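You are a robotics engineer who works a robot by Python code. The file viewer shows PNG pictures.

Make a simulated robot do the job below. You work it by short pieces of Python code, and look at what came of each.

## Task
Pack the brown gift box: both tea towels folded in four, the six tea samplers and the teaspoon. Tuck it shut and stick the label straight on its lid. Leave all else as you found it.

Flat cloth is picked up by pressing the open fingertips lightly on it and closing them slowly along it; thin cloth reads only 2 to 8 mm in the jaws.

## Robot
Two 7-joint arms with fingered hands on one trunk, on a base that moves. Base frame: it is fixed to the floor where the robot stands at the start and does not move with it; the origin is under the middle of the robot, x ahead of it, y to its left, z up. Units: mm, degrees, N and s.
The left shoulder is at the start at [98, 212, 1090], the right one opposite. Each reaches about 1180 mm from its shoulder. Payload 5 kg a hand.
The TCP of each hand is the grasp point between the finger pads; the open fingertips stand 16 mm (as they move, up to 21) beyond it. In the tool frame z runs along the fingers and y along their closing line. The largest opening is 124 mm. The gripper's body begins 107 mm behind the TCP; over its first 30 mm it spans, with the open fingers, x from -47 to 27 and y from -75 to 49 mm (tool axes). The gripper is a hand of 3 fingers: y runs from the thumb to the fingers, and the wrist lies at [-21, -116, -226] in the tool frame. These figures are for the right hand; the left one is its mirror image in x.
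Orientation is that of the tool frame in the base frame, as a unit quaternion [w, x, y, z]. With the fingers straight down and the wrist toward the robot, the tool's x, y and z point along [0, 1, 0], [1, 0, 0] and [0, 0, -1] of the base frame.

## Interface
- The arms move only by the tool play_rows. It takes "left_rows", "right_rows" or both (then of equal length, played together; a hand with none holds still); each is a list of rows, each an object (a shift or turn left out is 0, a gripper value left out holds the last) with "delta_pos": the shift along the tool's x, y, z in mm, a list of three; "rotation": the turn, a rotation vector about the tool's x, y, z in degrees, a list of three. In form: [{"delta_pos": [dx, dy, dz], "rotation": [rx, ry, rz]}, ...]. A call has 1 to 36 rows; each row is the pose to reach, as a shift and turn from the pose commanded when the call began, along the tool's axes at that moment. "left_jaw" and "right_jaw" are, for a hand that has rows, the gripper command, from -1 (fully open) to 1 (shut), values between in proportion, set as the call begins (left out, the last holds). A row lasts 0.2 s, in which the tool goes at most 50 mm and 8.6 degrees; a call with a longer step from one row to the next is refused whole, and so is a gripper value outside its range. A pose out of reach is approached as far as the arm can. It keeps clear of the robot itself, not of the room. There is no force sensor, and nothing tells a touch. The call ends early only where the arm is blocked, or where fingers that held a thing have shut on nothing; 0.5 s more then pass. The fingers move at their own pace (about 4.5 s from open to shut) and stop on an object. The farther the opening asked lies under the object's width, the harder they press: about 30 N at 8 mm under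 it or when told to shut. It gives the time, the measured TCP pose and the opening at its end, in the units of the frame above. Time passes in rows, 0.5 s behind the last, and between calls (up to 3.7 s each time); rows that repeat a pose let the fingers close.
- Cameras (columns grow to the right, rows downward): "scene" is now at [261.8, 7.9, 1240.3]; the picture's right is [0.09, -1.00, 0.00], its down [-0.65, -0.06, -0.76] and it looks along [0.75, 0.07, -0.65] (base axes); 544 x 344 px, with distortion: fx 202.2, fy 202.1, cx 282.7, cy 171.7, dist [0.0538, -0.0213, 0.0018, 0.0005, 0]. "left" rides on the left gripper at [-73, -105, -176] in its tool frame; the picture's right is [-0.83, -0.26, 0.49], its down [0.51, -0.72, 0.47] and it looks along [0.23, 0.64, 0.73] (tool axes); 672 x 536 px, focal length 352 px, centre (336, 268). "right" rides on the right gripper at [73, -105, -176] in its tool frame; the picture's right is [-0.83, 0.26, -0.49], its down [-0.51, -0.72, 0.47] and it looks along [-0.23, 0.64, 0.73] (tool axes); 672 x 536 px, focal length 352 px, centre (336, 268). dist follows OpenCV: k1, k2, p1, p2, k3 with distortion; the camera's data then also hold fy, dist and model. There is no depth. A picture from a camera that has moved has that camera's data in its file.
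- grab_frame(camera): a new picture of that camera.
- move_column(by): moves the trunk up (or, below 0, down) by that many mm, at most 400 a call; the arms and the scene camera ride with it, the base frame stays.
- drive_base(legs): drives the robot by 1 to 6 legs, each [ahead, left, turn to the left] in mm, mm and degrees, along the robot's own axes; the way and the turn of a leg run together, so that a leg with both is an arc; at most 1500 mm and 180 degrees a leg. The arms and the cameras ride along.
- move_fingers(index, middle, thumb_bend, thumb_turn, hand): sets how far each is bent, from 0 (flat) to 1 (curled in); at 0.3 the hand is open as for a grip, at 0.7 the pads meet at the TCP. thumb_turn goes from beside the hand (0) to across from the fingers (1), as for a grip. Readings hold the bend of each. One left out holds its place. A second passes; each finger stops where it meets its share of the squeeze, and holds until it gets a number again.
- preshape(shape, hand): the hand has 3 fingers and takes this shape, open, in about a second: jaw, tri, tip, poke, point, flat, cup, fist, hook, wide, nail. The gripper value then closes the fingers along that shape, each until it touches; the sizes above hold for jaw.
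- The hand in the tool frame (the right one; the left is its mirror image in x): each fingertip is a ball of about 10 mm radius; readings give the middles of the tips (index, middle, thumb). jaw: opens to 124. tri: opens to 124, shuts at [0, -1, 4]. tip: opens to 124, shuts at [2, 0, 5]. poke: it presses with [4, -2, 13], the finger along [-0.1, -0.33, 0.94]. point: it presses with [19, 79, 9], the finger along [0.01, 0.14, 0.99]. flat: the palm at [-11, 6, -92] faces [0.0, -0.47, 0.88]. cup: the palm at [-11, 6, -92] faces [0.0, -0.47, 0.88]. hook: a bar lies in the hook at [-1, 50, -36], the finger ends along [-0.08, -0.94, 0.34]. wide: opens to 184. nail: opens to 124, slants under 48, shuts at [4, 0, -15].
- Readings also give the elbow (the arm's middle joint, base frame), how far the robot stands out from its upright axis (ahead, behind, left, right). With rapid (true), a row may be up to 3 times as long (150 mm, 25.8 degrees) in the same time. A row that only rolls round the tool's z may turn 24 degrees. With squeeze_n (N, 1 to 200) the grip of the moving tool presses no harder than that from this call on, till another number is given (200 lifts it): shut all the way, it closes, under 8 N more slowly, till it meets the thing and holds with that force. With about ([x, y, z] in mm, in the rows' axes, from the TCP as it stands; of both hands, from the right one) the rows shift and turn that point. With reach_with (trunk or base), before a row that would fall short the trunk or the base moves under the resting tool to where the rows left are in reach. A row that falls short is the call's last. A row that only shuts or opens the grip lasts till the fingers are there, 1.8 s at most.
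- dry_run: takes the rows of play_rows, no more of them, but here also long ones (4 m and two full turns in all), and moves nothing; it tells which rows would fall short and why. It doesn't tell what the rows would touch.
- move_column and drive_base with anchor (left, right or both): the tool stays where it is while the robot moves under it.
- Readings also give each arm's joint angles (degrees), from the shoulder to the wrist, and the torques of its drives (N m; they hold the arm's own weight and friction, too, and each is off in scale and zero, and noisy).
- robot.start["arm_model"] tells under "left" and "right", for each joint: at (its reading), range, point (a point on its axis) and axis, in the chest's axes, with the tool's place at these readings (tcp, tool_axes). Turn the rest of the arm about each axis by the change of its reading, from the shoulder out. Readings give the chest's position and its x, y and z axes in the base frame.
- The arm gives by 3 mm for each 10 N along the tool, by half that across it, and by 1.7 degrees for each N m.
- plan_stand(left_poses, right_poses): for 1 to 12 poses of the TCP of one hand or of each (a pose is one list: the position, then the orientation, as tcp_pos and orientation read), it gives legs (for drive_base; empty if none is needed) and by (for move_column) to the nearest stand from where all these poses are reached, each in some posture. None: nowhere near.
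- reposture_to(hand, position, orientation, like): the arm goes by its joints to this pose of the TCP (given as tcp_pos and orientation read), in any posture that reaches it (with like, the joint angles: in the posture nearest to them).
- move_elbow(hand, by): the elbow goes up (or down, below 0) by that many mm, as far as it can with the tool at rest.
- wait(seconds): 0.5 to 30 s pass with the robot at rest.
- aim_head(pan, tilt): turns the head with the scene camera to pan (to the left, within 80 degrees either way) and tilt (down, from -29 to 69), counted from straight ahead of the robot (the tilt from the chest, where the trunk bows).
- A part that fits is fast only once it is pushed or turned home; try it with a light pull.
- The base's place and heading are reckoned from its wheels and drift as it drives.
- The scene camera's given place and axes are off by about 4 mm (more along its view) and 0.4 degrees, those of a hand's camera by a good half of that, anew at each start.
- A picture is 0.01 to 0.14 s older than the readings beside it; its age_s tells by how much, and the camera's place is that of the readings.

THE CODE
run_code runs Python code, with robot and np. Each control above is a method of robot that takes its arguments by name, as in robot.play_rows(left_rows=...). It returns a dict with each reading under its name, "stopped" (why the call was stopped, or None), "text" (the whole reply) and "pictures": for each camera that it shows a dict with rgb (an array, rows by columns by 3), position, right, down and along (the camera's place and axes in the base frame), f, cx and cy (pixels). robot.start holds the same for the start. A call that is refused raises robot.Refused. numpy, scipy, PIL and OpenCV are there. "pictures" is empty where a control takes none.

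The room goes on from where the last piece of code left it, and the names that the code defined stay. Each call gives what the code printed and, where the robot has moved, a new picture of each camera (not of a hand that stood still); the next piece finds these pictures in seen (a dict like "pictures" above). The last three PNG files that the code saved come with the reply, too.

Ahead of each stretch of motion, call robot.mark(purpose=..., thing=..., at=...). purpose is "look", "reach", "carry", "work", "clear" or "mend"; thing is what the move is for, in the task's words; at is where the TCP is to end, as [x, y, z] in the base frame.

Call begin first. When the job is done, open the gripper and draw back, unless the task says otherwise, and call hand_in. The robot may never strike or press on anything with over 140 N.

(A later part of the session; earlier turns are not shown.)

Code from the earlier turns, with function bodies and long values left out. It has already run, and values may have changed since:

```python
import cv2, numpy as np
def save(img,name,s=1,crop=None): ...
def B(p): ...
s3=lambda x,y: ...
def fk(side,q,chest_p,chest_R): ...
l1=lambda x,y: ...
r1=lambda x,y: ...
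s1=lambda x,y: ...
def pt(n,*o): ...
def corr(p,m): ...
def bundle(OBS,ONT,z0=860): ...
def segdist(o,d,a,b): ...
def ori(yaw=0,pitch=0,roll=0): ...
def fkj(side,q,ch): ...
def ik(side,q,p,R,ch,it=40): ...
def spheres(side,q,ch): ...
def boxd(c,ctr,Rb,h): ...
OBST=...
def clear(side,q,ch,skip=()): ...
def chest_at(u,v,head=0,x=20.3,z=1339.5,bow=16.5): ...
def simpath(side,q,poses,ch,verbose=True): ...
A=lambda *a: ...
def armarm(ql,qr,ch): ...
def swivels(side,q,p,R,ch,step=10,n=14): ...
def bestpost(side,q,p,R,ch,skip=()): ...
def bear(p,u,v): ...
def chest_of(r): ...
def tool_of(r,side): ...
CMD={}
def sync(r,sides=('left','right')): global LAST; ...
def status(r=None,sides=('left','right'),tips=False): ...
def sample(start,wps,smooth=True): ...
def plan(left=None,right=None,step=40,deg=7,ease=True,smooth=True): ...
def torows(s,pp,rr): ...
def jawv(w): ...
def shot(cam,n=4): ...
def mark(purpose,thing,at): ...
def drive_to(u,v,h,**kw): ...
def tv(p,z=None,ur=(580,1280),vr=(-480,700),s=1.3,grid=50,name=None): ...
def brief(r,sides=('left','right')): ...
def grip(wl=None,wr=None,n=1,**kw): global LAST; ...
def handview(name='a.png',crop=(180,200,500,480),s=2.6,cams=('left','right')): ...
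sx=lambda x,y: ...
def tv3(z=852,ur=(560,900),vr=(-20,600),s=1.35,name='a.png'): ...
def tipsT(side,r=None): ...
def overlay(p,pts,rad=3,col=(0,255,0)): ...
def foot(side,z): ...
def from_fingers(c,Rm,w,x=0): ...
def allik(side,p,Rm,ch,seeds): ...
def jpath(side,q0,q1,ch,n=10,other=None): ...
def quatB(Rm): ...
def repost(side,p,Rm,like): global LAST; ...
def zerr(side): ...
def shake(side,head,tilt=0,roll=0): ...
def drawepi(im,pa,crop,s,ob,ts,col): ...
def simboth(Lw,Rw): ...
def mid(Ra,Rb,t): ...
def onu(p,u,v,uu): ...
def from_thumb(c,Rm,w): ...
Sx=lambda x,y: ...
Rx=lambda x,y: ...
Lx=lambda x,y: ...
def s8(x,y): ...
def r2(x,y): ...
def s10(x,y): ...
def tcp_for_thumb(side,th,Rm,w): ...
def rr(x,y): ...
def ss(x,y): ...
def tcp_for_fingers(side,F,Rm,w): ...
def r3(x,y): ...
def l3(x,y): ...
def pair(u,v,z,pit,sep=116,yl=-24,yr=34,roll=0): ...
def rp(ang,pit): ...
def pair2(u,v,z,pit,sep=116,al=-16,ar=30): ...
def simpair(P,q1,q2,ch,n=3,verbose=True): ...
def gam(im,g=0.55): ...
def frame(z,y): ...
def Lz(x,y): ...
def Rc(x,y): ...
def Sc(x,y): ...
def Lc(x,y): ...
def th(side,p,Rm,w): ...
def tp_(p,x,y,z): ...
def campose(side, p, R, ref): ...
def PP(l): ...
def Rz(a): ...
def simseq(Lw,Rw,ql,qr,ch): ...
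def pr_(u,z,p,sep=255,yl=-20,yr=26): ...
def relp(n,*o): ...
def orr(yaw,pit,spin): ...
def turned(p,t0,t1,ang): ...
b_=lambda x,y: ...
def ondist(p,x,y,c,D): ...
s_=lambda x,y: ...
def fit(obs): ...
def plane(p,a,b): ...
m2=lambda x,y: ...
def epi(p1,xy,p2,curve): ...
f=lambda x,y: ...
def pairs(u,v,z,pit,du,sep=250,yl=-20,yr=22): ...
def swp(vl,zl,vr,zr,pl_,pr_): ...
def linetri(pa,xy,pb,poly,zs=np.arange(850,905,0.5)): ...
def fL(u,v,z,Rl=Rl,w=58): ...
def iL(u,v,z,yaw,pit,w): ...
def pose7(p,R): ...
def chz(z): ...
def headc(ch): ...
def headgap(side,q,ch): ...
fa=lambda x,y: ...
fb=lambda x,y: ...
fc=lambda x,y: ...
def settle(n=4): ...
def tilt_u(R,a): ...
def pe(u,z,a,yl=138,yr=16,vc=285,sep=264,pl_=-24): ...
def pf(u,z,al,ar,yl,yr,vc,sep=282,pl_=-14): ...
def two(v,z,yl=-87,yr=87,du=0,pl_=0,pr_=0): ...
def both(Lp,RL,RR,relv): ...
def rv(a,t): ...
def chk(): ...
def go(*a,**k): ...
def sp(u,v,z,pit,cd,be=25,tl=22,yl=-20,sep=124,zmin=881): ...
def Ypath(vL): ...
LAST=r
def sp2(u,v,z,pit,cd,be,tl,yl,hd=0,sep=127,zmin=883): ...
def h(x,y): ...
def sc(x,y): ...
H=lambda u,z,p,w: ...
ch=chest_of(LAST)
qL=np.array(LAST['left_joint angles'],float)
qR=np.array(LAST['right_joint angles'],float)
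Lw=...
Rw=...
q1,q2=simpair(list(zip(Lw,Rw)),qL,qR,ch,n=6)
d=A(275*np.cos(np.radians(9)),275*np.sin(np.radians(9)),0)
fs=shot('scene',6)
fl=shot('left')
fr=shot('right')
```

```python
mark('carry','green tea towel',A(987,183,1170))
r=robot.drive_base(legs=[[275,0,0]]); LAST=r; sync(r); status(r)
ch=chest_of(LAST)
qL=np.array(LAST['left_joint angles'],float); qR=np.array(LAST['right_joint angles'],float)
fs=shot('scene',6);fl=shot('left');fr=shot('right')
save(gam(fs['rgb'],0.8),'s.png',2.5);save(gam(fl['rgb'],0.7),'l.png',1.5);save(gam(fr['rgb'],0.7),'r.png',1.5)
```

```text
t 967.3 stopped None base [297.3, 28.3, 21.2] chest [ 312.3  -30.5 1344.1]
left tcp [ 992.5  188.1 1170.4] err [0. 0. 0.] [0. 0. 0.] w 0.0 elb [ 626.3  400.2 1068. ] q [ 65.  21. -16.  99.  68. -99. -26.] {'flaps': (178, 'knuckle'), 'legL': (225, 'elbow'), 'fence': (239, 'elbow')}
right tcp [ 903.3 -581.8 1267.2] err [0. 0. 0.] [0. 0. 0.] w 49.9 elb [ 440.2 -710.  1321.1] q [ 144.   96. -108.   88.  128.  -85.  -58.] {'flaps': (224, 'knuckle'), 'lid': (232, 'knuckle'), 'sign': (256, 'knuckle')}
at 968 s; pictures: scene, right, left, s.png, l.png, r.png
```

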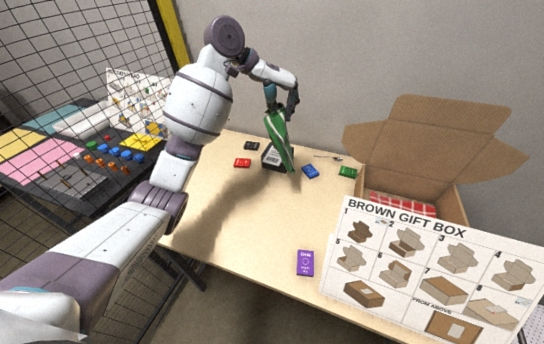

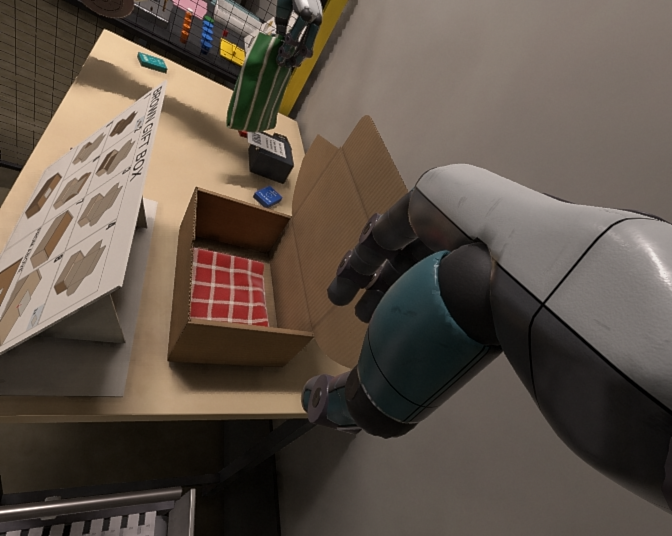

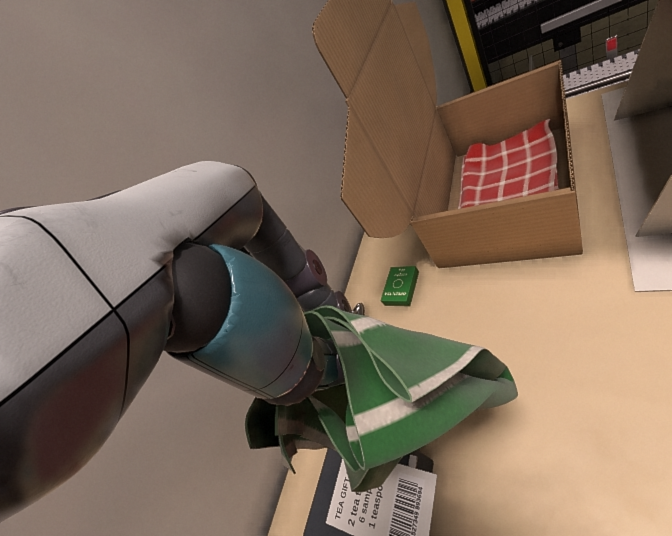

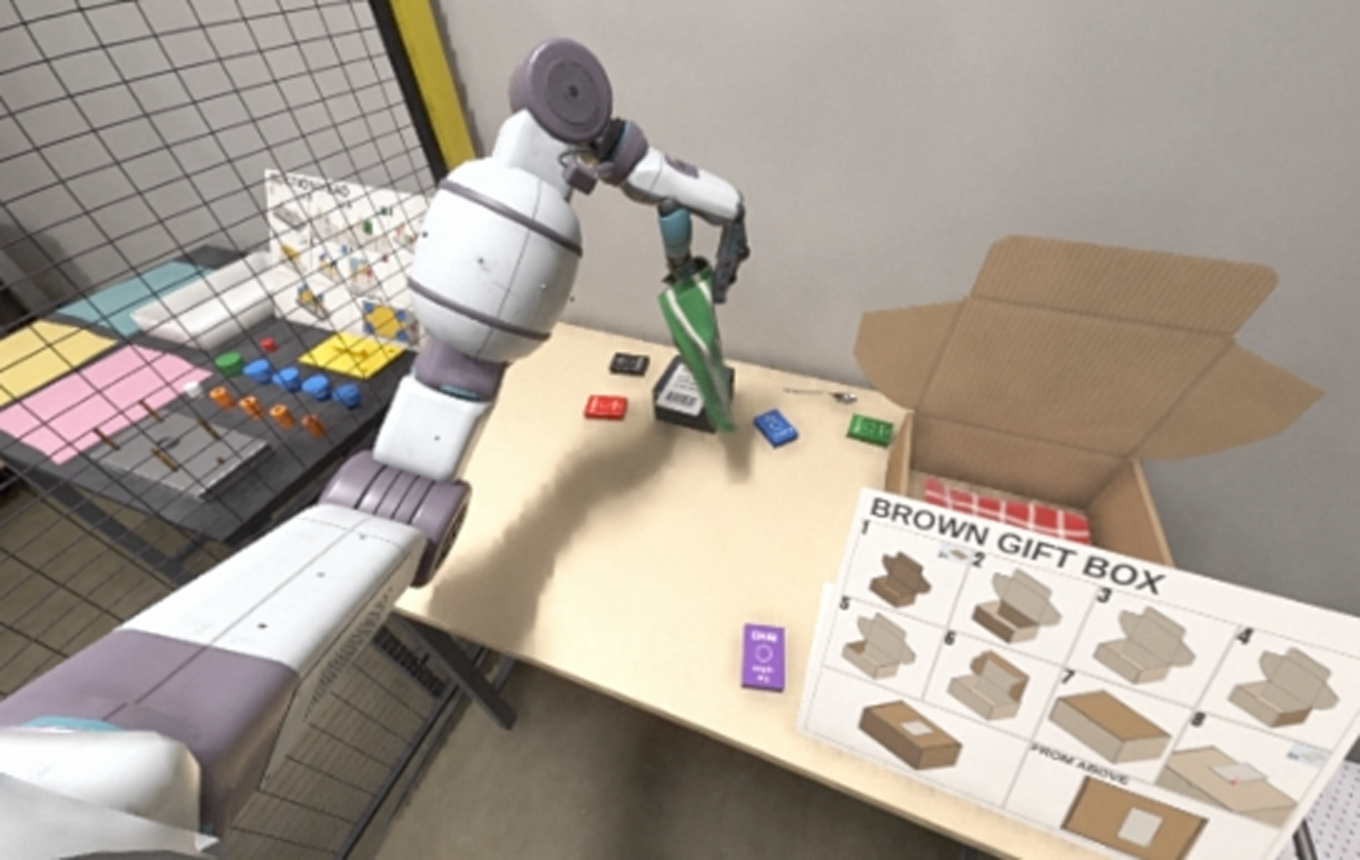

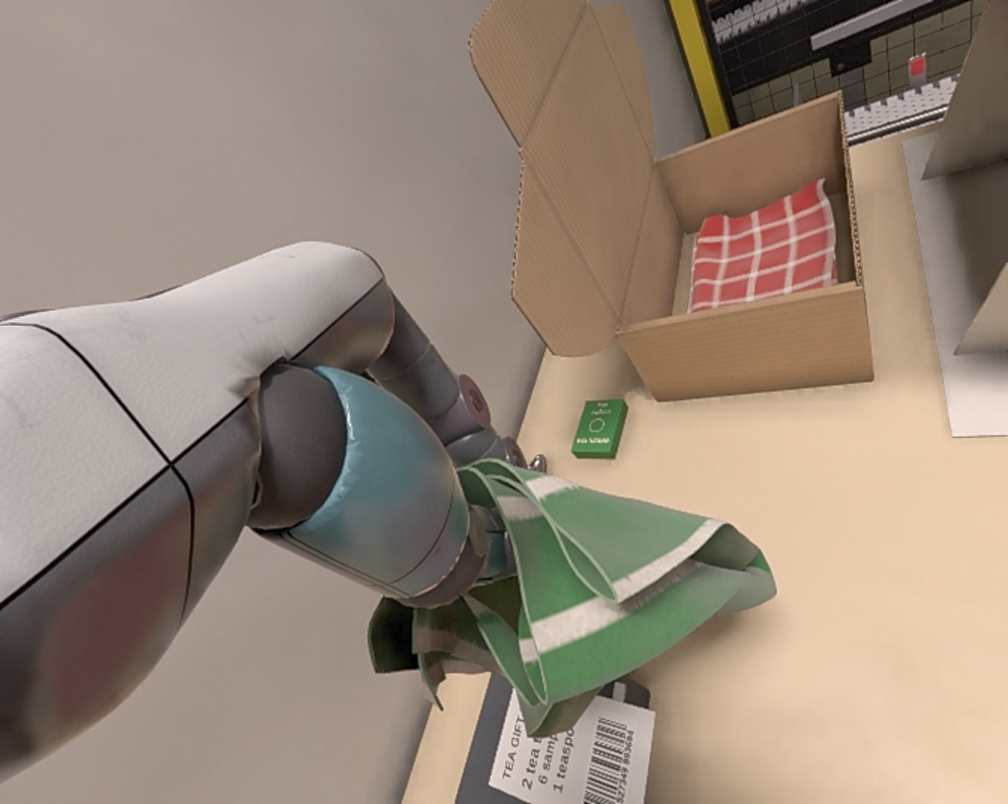

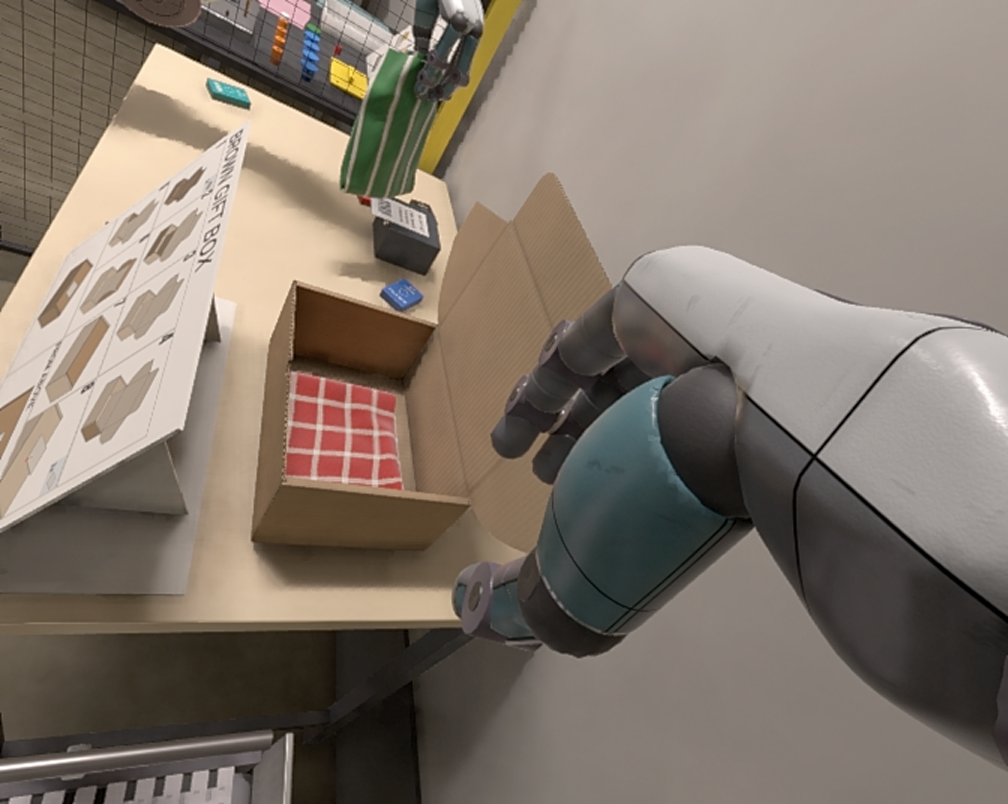

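```python
def s25(x,y): return x/2.5,y/2.5
FL=pt('FL top',(fl,*h(864,285)),(fr,*h(296,282)))
BL=pt('BL top',(fl,*h(616,334)),(fr,*h(439,326)))
FR=pt('FR top',(fl,*h(840,91)),(fr,*h(278,484)))
BR=pt('BR top',(fl,*h(654,162)),(fr,*h(471,504)))
print('FL bot',np.round(tp_(fl,*h(873,381),850)),'BL bot',np.round(tp_(fl,*h(656,400),850)),'FR bot',np.round(tp_(fr,*h(251,541),850)),'BR bot',np.round(tp_(fr,*h(423,550),850)))
pt('towel low near',(fl,*h(776,592)),(fr,*h(339,188)))
pt('towel low near s',(fs,*s25(728,432)),(fr,*h(339,188)))
for xy in ((292,372),(395,391),(286,475),(402,488)): print(np.round(tp_(fr,*h(*xy),860)))
print('red right',np.round(tp_(fl,*h(824,181),865)),np.round(tp_(fl,*h(702,219),862)))
```

```text
FL top [ 877.4 -102.7  975.2] [5.3, 5.3]
BL top [1083.8 -100.3  972.2] [4.3, 4.3]
FR top [ 878.2 -398.5  972.6] [0.4, 0.4]
BR top [1085.  -396.2  971.5] [3.3, 3.3]
FL bot [ 874. -102.  850.] BL bot [1081. -103.  850.] FR bot [ 883. -396.  850.] BR bot [1087. -395.  850.]
towel low near [931.4 146.4 987.6] [4.5, 4.5]
towel low near s [933.7 139.9 990.5] [1.5, 1.5]
[ 912. -149.  860.]
[1064. -140.  860.]
[ 912. -315.  860.]
[1061. -313.  860.]
red right [ 905. -403.  865.] [1052. -400.  862.]
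at 968 s; pictures: none, as the robot has not moved
```

```python
q1=simpath('left',qL,[(A(960,88,1201),ori(-72,5))],ch)
sw=swivels('left',q1,A(960,88,1201),ori(-72,5),ch)
q0=min(sw,key=lambda q:abs(fkj('left',q,ch)[2][3][2]-1290)); print(np.round(q0),np.round(fkj('left',q0,ch)[2][3]))
uB=977
route=PP([(968,-50,1205,-84,2),(974,-162,1195,-90,0),(uB,-145,1110,-91,0),(uB,-143,1050,-91,0),(uB,-197,991,-91,-5),(uB,-250,936,-91,-12),(uB,-288,899,-91,-18),(uB-3,-308,893,-91,8)])
simpath('left',q0,route,ch);
print({k:(np.round(v[0]),np.round(v[2])) for k,v in OBST.items()})
```

```text
left [ 960.   88. 1201.] err 0 q [  69.   15.  -22.  100.   72. -105.  -26.] elb [ 669.  353. 1089.] {'flaps': (138, 'knuckle'), 'table': (154, 'elbow'), 'lid': (178, 'knuckle')}
[ 98.  40. -70. 100. 103. -67. -24.] [ 632.  522. 1300.]
left [ 968.  -50. 1205.] err 0 q [101.  24. -73.  92. 104. -70. -28.] elb [ 715.  414. 1313.] {'lid': (76, 'knuckle'), 'flaps': (122, 'knuckle'), 'sign': (223, 'knuckle')}
left [ 974. -162. 1195.] err 0 q [102.  11. -75.  82. 103. -71. -30.] elb [ 757.  314. 1321.] {'lid': (63, 'knuckle'), 'flaps': (111, 'knuckle'), 'sign': (218, 'knuckle')}
left [ 977. -145. 1110.] err 0 q [ 97.  13. -78.  83. 100. -67. -34.] elb [ 748.  329. 1273.] {'lid': (47, 'palm'), 'flaps': (60, 'knuckle'), 'sign': (175, 'knuckle')}
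left [ 977. -143. 1050.] err 0 q [ 93.  13. -80.  83.  98. -64. -36.] elb [ 742.  331. 1242.] {'lid': (45, 'wrist'), 'flaps': (47, 'palm'), 'sign': (136, 'cam')}
left [ 977. -197.  991.] err 0 q [ 92.   5. -85.  77.  93. -63. -34.] elb [ 755.  268. 1229.] {'lid': (25, 'fore'), 'flaps': (29, 'wrist'), 'bleft': (91, 'thumb')}
left [ 977. -250.  936.] err 0 q [ 91.  -4. -90.  67.  90. -64. -33.] elb [ 762.  188. 1222.] {'flaps': (23, 'fore'), 'lid': (25, 'fore'), 'bright': (72, 'knuckle')}
left [ 977. -288.  899.] err 0 q [ 91. -13. -93.  56.  88. -66. -33.] elb [ 756.  116. 1217.] {'bright': (19, 'knuckle'), 'flaps': (23, 'fore'), 'lid': (25, 'fore')}
left [ 974. -308.  893.] err 0 q [ 81.  -3. -83.  64.  94. -51. -45.] elb [ 734.  191. 1142.] {'flaps': (24, 'fore'), 'lid': (26, 'fore'), 'bright': (36, 'knuckle')}
{'sign': (array([ 710., -260.,  986.]), array([152., 212.,   4.])), 'fence': (array([500., 780., 750.]), array([1500,   55,  770])), 'wall': (array([1340.,    0., 1000.]), array([  50, 2000, 1500])), 'table': (array([930.,  80., 835.]), array([325, 570,  15])), 'disp': (array([1088.,  239.,  890.]), array([65, 58, 42])), 'lid': (array([1076., -249., 1055.]), array([  4, 140, 205])), 'flaps': (array([1074., -249., 1075.]), array([  4, 250,  95])), 'bfront': (array([ 876., -249.,  912.]), array([  2, 150,  63])), 'bleft': (array([ 976., -104.,  912.]), array([102,   5,  63])), 'bright': (array([ 976., -394.,  912.]), array([102,   5,  63])), 'conv': (array([ 300., -800.,  390.]), array([1000.,  220.,  390.])), 'legL': (array([648., 617., 415.]), array([ 18.,  18., 415.])), 'floor': (array([  0.,   0., -50.]), array([3000., 3000.,   50.])), 'post': (array([ 596., -560.,  650.]), array([ 25.,  45., 160.]))}
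at 968 s; pictures: none, as the robot has not moved
```

```python
mark('carry','green tea towel',A(977,-288,899))
r=go(left=[(A(962,88,1201),ori(-72,5))],step=30,quiet=True)
r=robot.move_elbow(hand='left',by=200); LAST=r; status(r,['left'])
r=go(left=PP([(966,-50,1205,-84,2),(972,-160,1197,-90,0),(975,-150,1125,-91,0),(975,-146,1068,-91,0)]),step=26,deg=5)
fs=shot('scene',6);fl=shot('left');fr=shot('right')
save(gam(fs['rgb'],0.8),'s.png',4,crop=(290,40,544,260));save(gam(fl['rgb'],0.7),'l.png',1.5);save(gam(fr['rgb'],0.7),'r.png',3,crop=(120,60,400,380))
```

```text
t 972.1 stopped None base [297.2, 28.3, 21.2] chest [ 312.5  -30.4 1344.3]
left tcp [ 961.7   88.4 1200.8] err [-0.3  0.4 -0.2] [-0.2  0.2 -0.3] w 0.0 elb [ 632.8  522.3 1307.2] q [ 99.  40. -72.  99. 105. -66. -25.] {'fence': (118, 'elbow'), 'flaps': (137, 'knuckle'), 'lid': (178, 'knuckle')}
t 975.9 stopped None base [297.2, 28.3, 21.2] chest [ 312.7  -30.6 1344. ]
left tcp [ 974.9 -146.4 1068.4] err [-0.1 -0.4  0.4] [-0.1  0.  -0.2] w 0.0 elb [ 746.   330.9 1259.9] q [ 96.  13. -81.  84. 100. -64. -35.] {'lid': (45, 'wrist'), 'flaps': (50, 'palm'), 'sign': (149, 'cam')}
at 976 s; pictures: scene, left, s.png, l.png, r.png
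```

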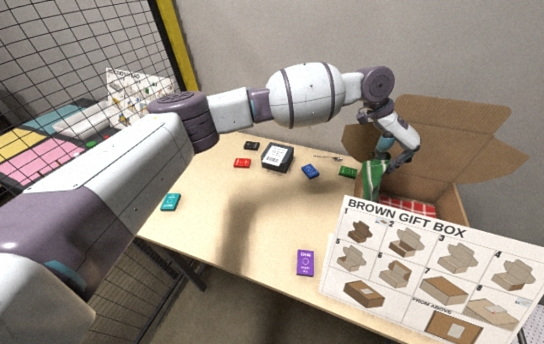

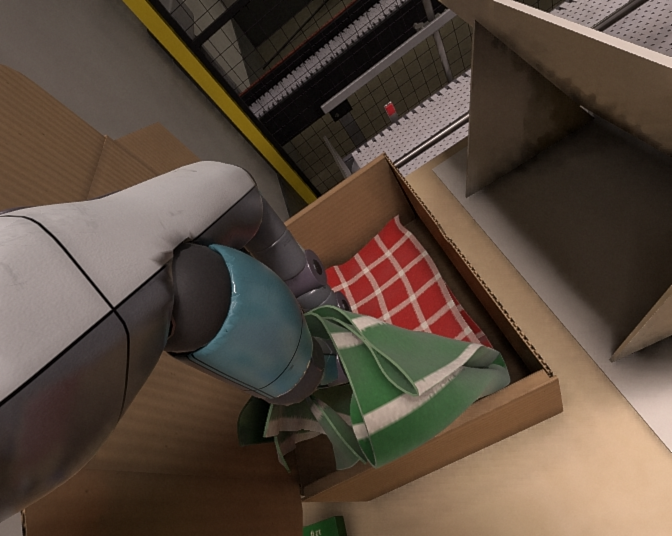

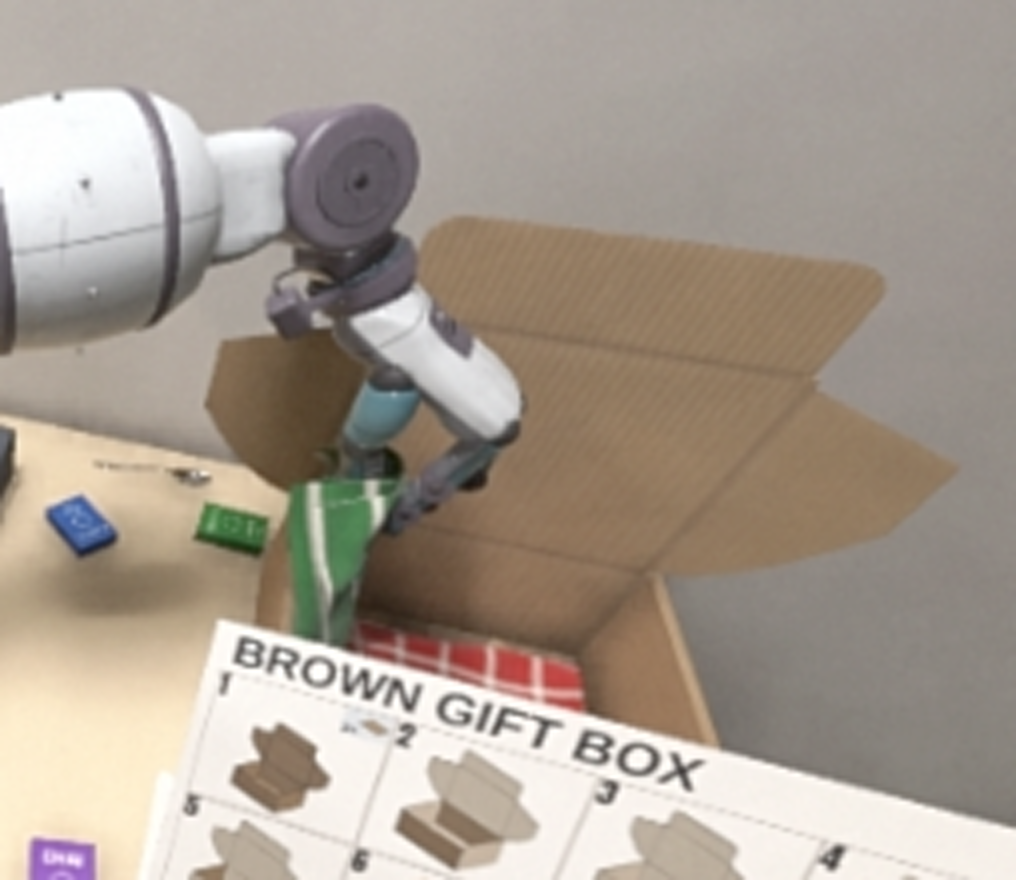

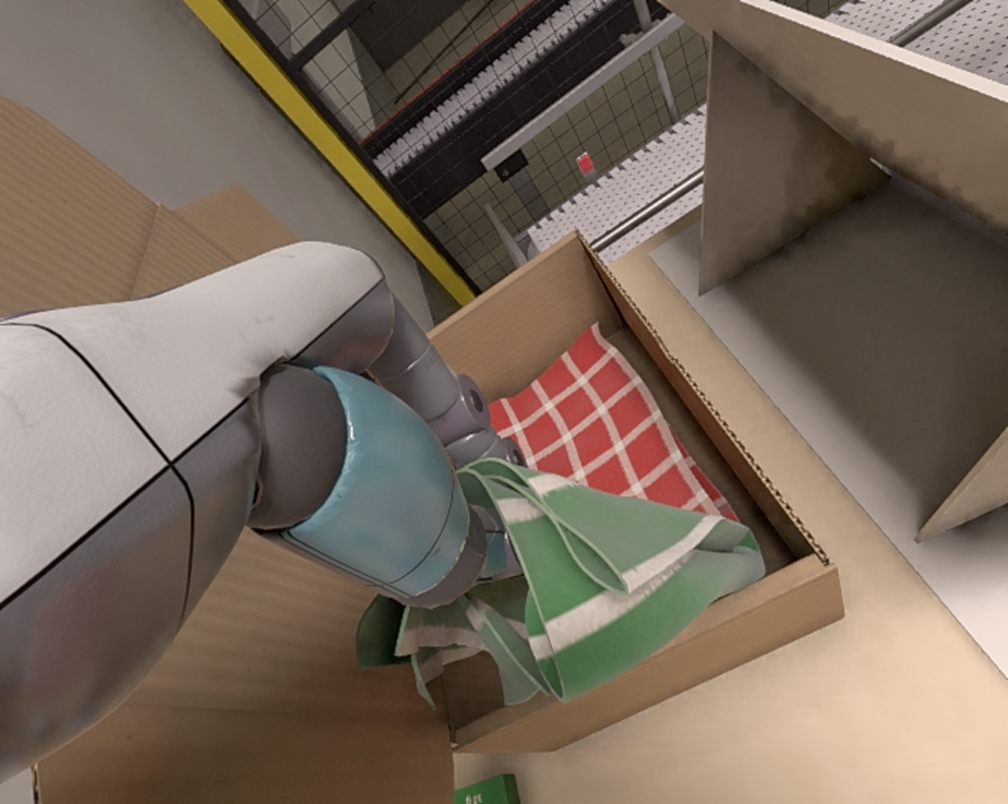

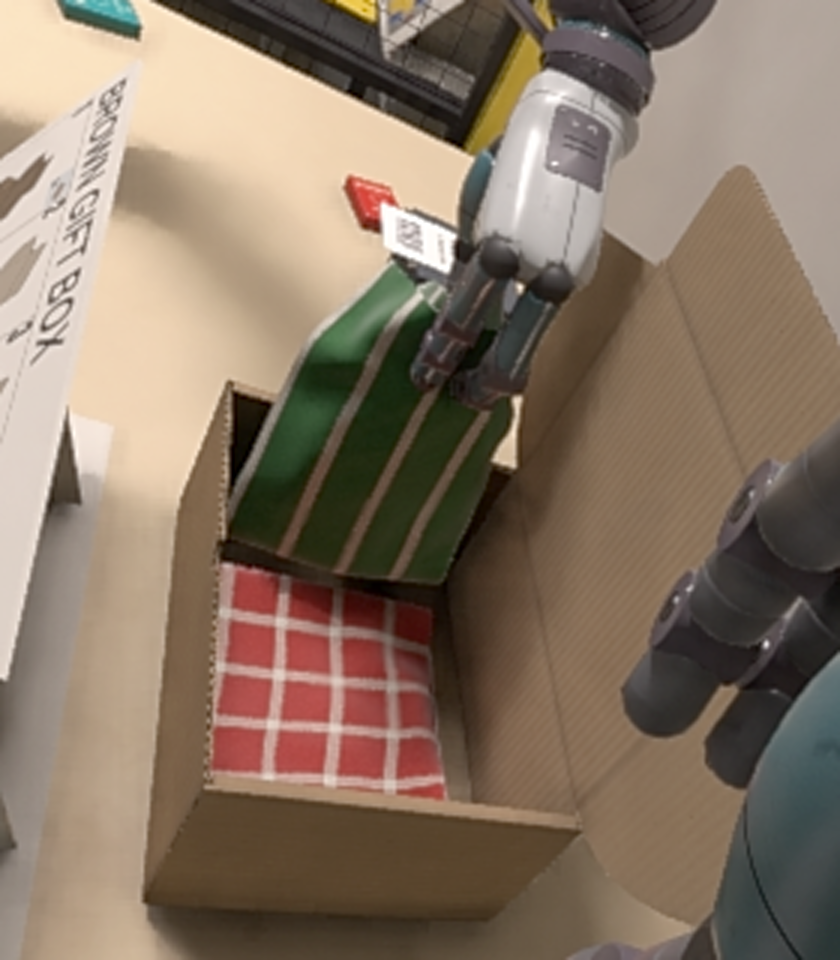

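```python
r=go(left=PP([(976,-146,1048,-91,0),(976,-198,990,-91,-5),(976,-250,936,-91,-12),(976,-286,901,-91,-18)]),step=16,deg=4)
fs=shot('scene',6);fl=shot('left');fr=shot('right')
save(gam(fs['rgb'],0.8),'s.png',5,crop=(330,100,500,260));save(gam(fl['rgb'],0.6),'l.png',1.5);save(gam(fr['rgb'],0.6),'r.png',4,crop=(150,160,350,380))
```

```text
t 979.7 stopped None base [297.2, 28.3, 21.2] chest [ 312.4  -30.6 1344.4]
left tcp [ 974.6 -285.8  901. ] err [-1.4  0.2  0. ] [-0.1 -0.   0.1] w 0.0 elb [ 758.5  121.2 1223. ] q [ 91. -12. -94.  58.  89. -65. -32.] {'bright': (21, 'knuckle'), 'flaps': (26, 'fore'), 'lid': (28, 'fore')}
at 980 s; pictures: scene, left, s.png, l.png, r.png
```

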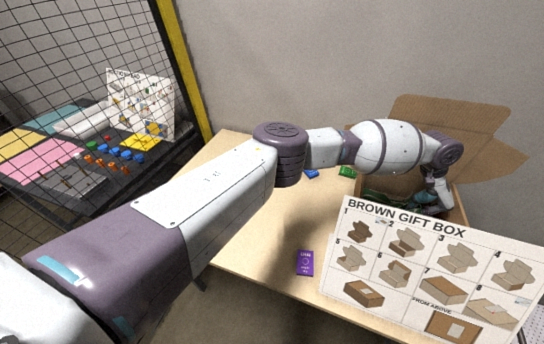

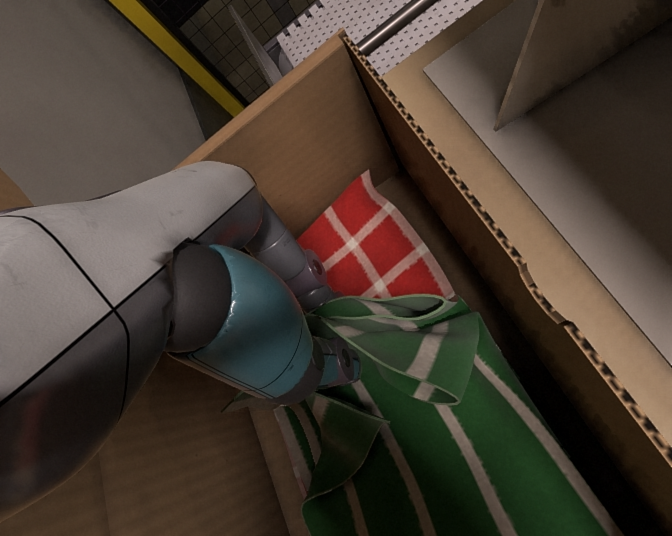

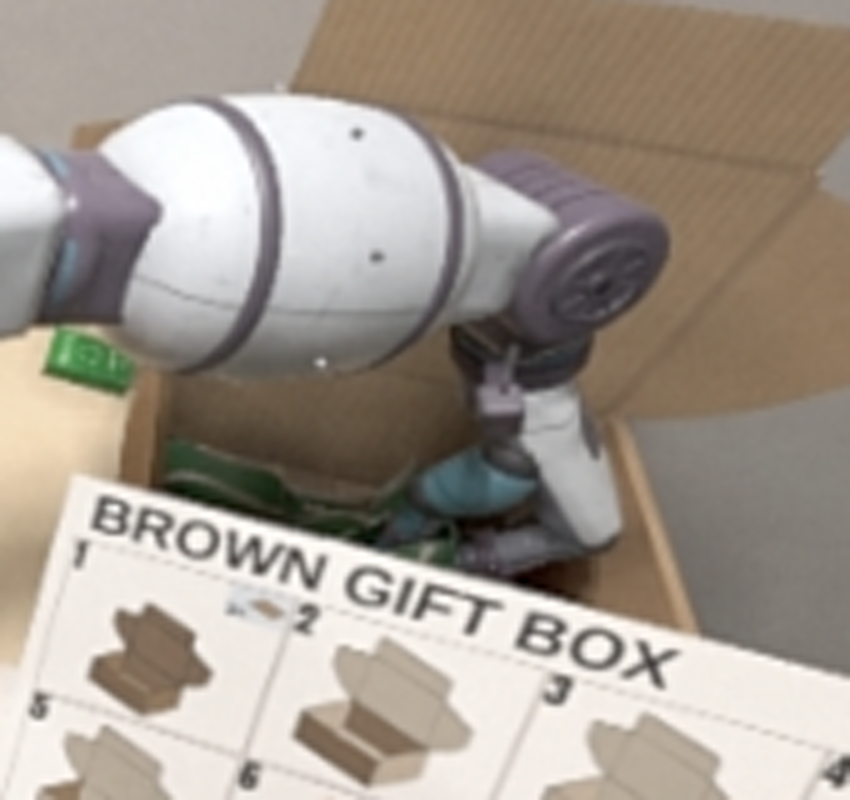

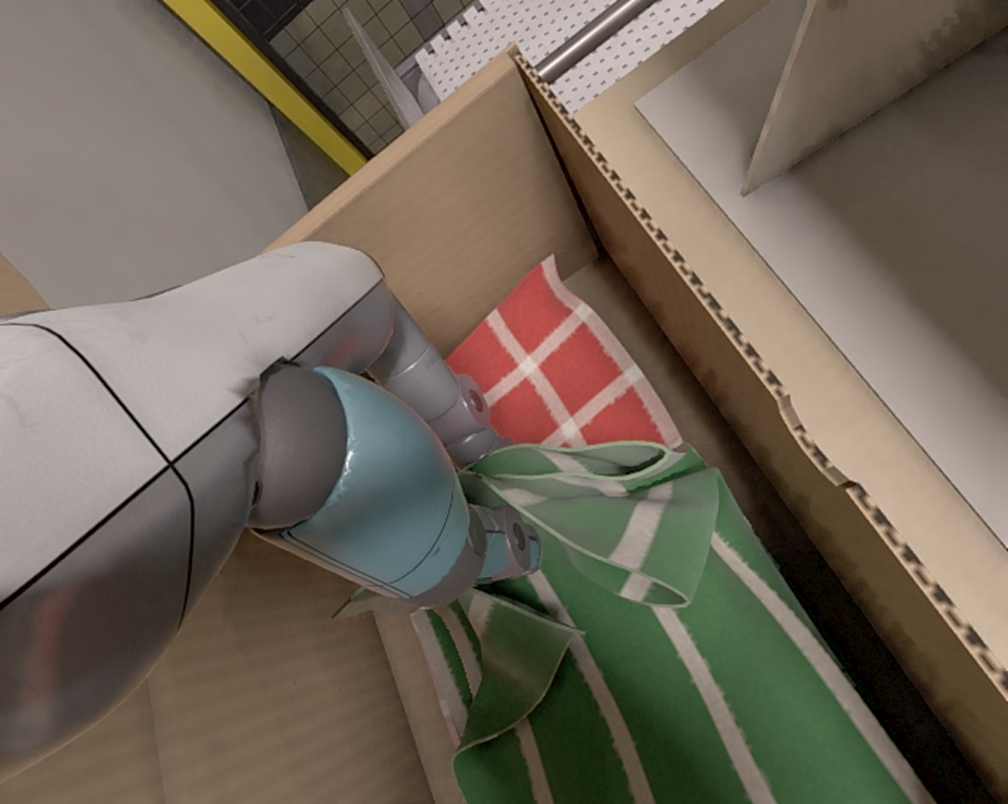

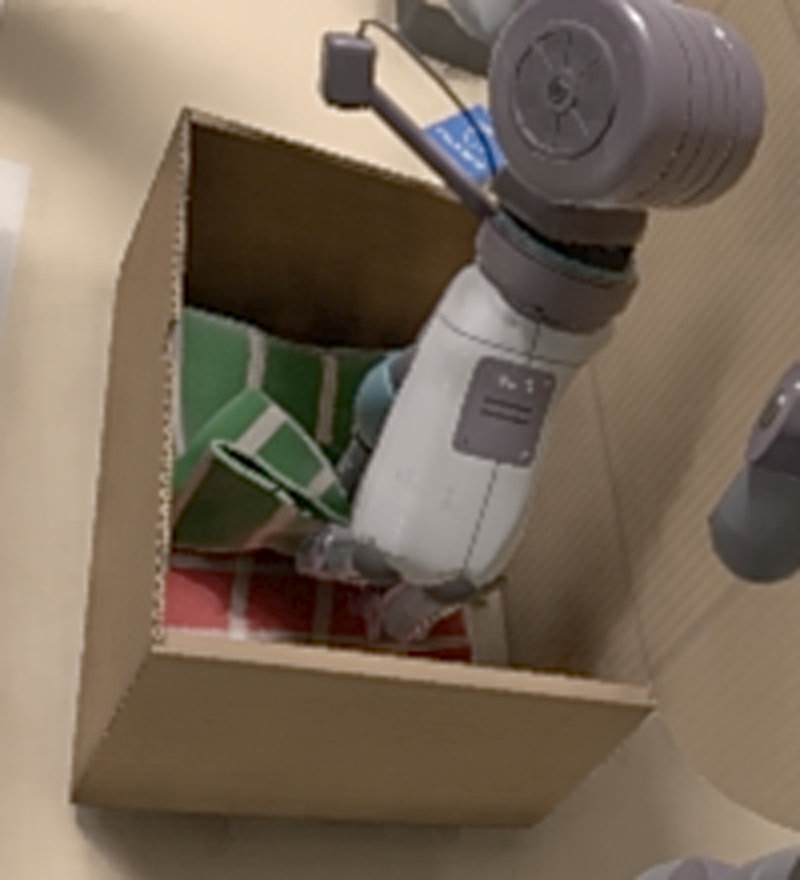

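```python
mark('clear','green tea towel',A(975,-290,975))
r=go(left=PP([(974,-308,893,-91,10)]),wl=46,step=4,deg=3.5,ease=False,quiet=True)
r=go(left=PP([(975,-312,915,-91,10),(977,-296,975,-91,4)]),step=14)
fs=shot('scene',6);fl=shot('left');fr=shot('right')
save(gam(fs['rgb'],0.8),'s.png',5,crop=(330,100,500,260));save(gam(fl['rgb'],0.6),'l.png',1.5);save(gam(fr['rgb'],0.6),'r.png',4,crop=(150,160,350,380))
```

```text
t 984.5 stopped None base [297.2, 28.3, 21.2] chest [ 312.1  -30.7 1344.2]
left tcp [ 975.1 -296.4  975. ] err [-1.9 -0.4  0. ] [-0.1  0.2  0.1] w 47.0 elb [ 760.6  207.5 1219.9] q [ 91.  -2. -88.  69.  99. -53. -38.] {'lid': (24, 'fore'), 'flaps': (26, 'fore'), 'sign': (81, 'fore')}
at 985 s; pictures: scene, left, s.png, l.png, r.png
```

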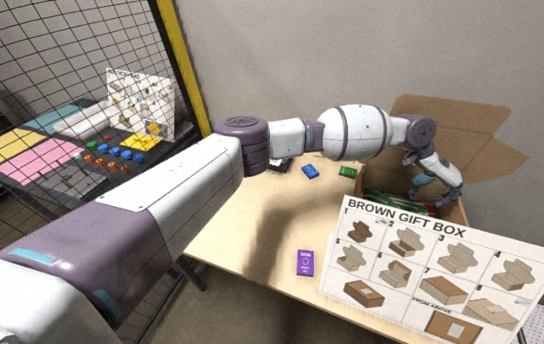

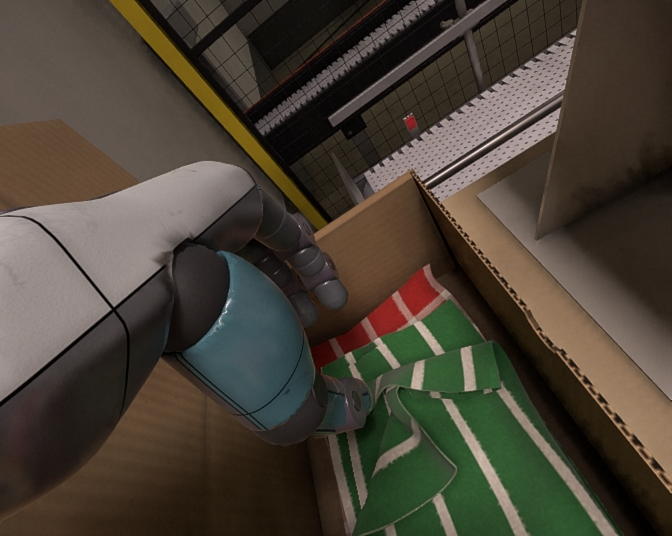

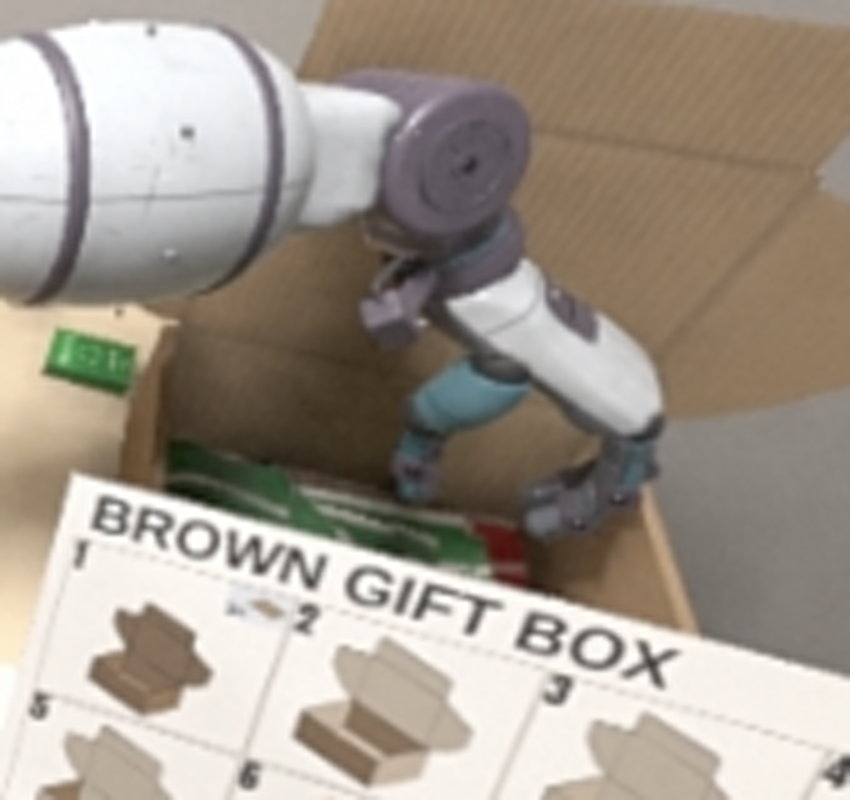

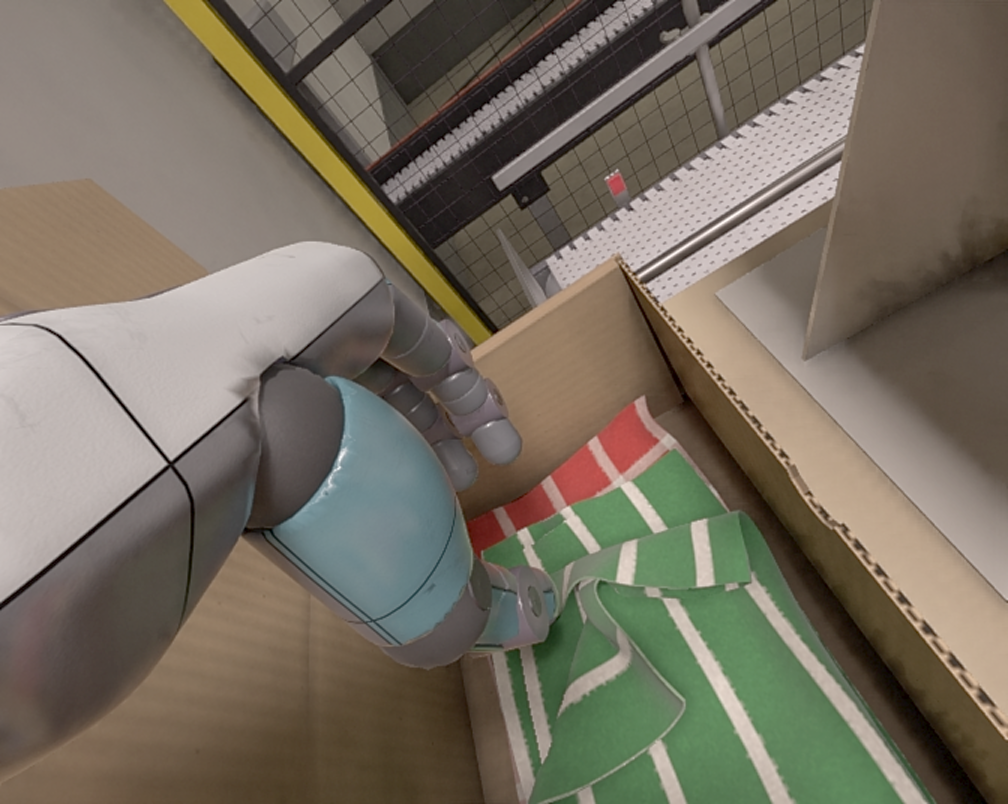

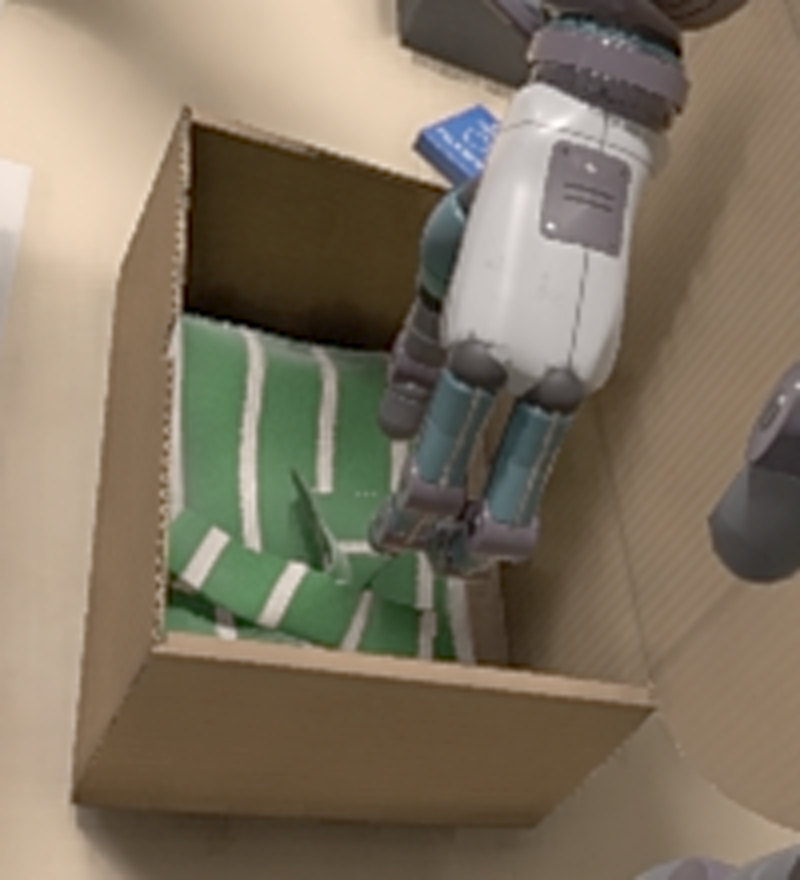

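```python
def r4(x,y): return 150+x/4,160+y/4
pt('far corner tip',(fl,*h(685,705)),(fr,*r4(293,470)))
pt('near flap s5 hem',(fl,*h(705,588)),(fr,*r4(222,532)))
pt('near flap s5 fold',(fl,*h(700,521)),(fr,*r4(190,582)))
pt('near flap s6 hem',(fl,*h(622,584)),(fr,*r4(295,566)))
pt('near flap s6 fold',(fl,*h(630,541)),(fr,*r4(265,620)))
pt('near flap corner',(fl,*h(750,583)),(fr,*r4(176,510)))
pt('s1 hem top',(fl,*h(622,645)),(fr,*r4(330,548)))
for nm,xy in (('fold far end',(535,800)),('fold s1',(565,703)),('low hem near',(675,448)),('low hem mid',(565,510)),('low hem far',(482,555)),('near edge',(748,520)),('near edge',(925,800)),('far edge',(495,660)),('far edge',(520,790))):
    print(nm,np.round(tp_(fl,*h(*xy),868)))
print('loop',np.round(tp_(fr,*r4(185,318),875)),np.round(tp_(fr,*r4(380,352),875)))
tv(fl,870,ur=(870,1090),vr=(-410,-150),s=4,name='t.png');
save(gam(fl['rgb'],0.55),'l.png',4,crop=(300,280,560,536))
```

```text
far corner tip [ 958.9 -232.   883.9] [3.4, 3.4]
near flap s5 hem [ 927.9 -272.3  879.5] [2.8, 2.8]
near flap s5 fold [ 914.4 -302.2  879.6] [3.1, 3.1]
near flap s6 hem [ 961.3 -289.   884.5] [1.5, 1.5]
near flap s6 fold [ 950.8 -312.9  873. ] [2.0, 2.0]
near flap corner [ 908.  -265.1  880.9] [1.6, 1.6]
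s1 hem top [ 978.9 -267.6  873.3] [4.7, 4.7]
fold far end [1042. -224.  868.]
fold s1 [1014. -255.  868.]
low hem near [ 903. -353.  868.]
low hem mid [ 978. -352.  868.]
low hem far [1039. -352.  868.]
near edge [ 891. -296.  868.]
near edge [ 895. -180.  868.]
far edge [1046. -290.  868.]
far edge [1048. -229.  868.]
loop [ 910. -138.  875.] [1015. -129.  875.]
at 985 s; pictures: t.png, l.png
```

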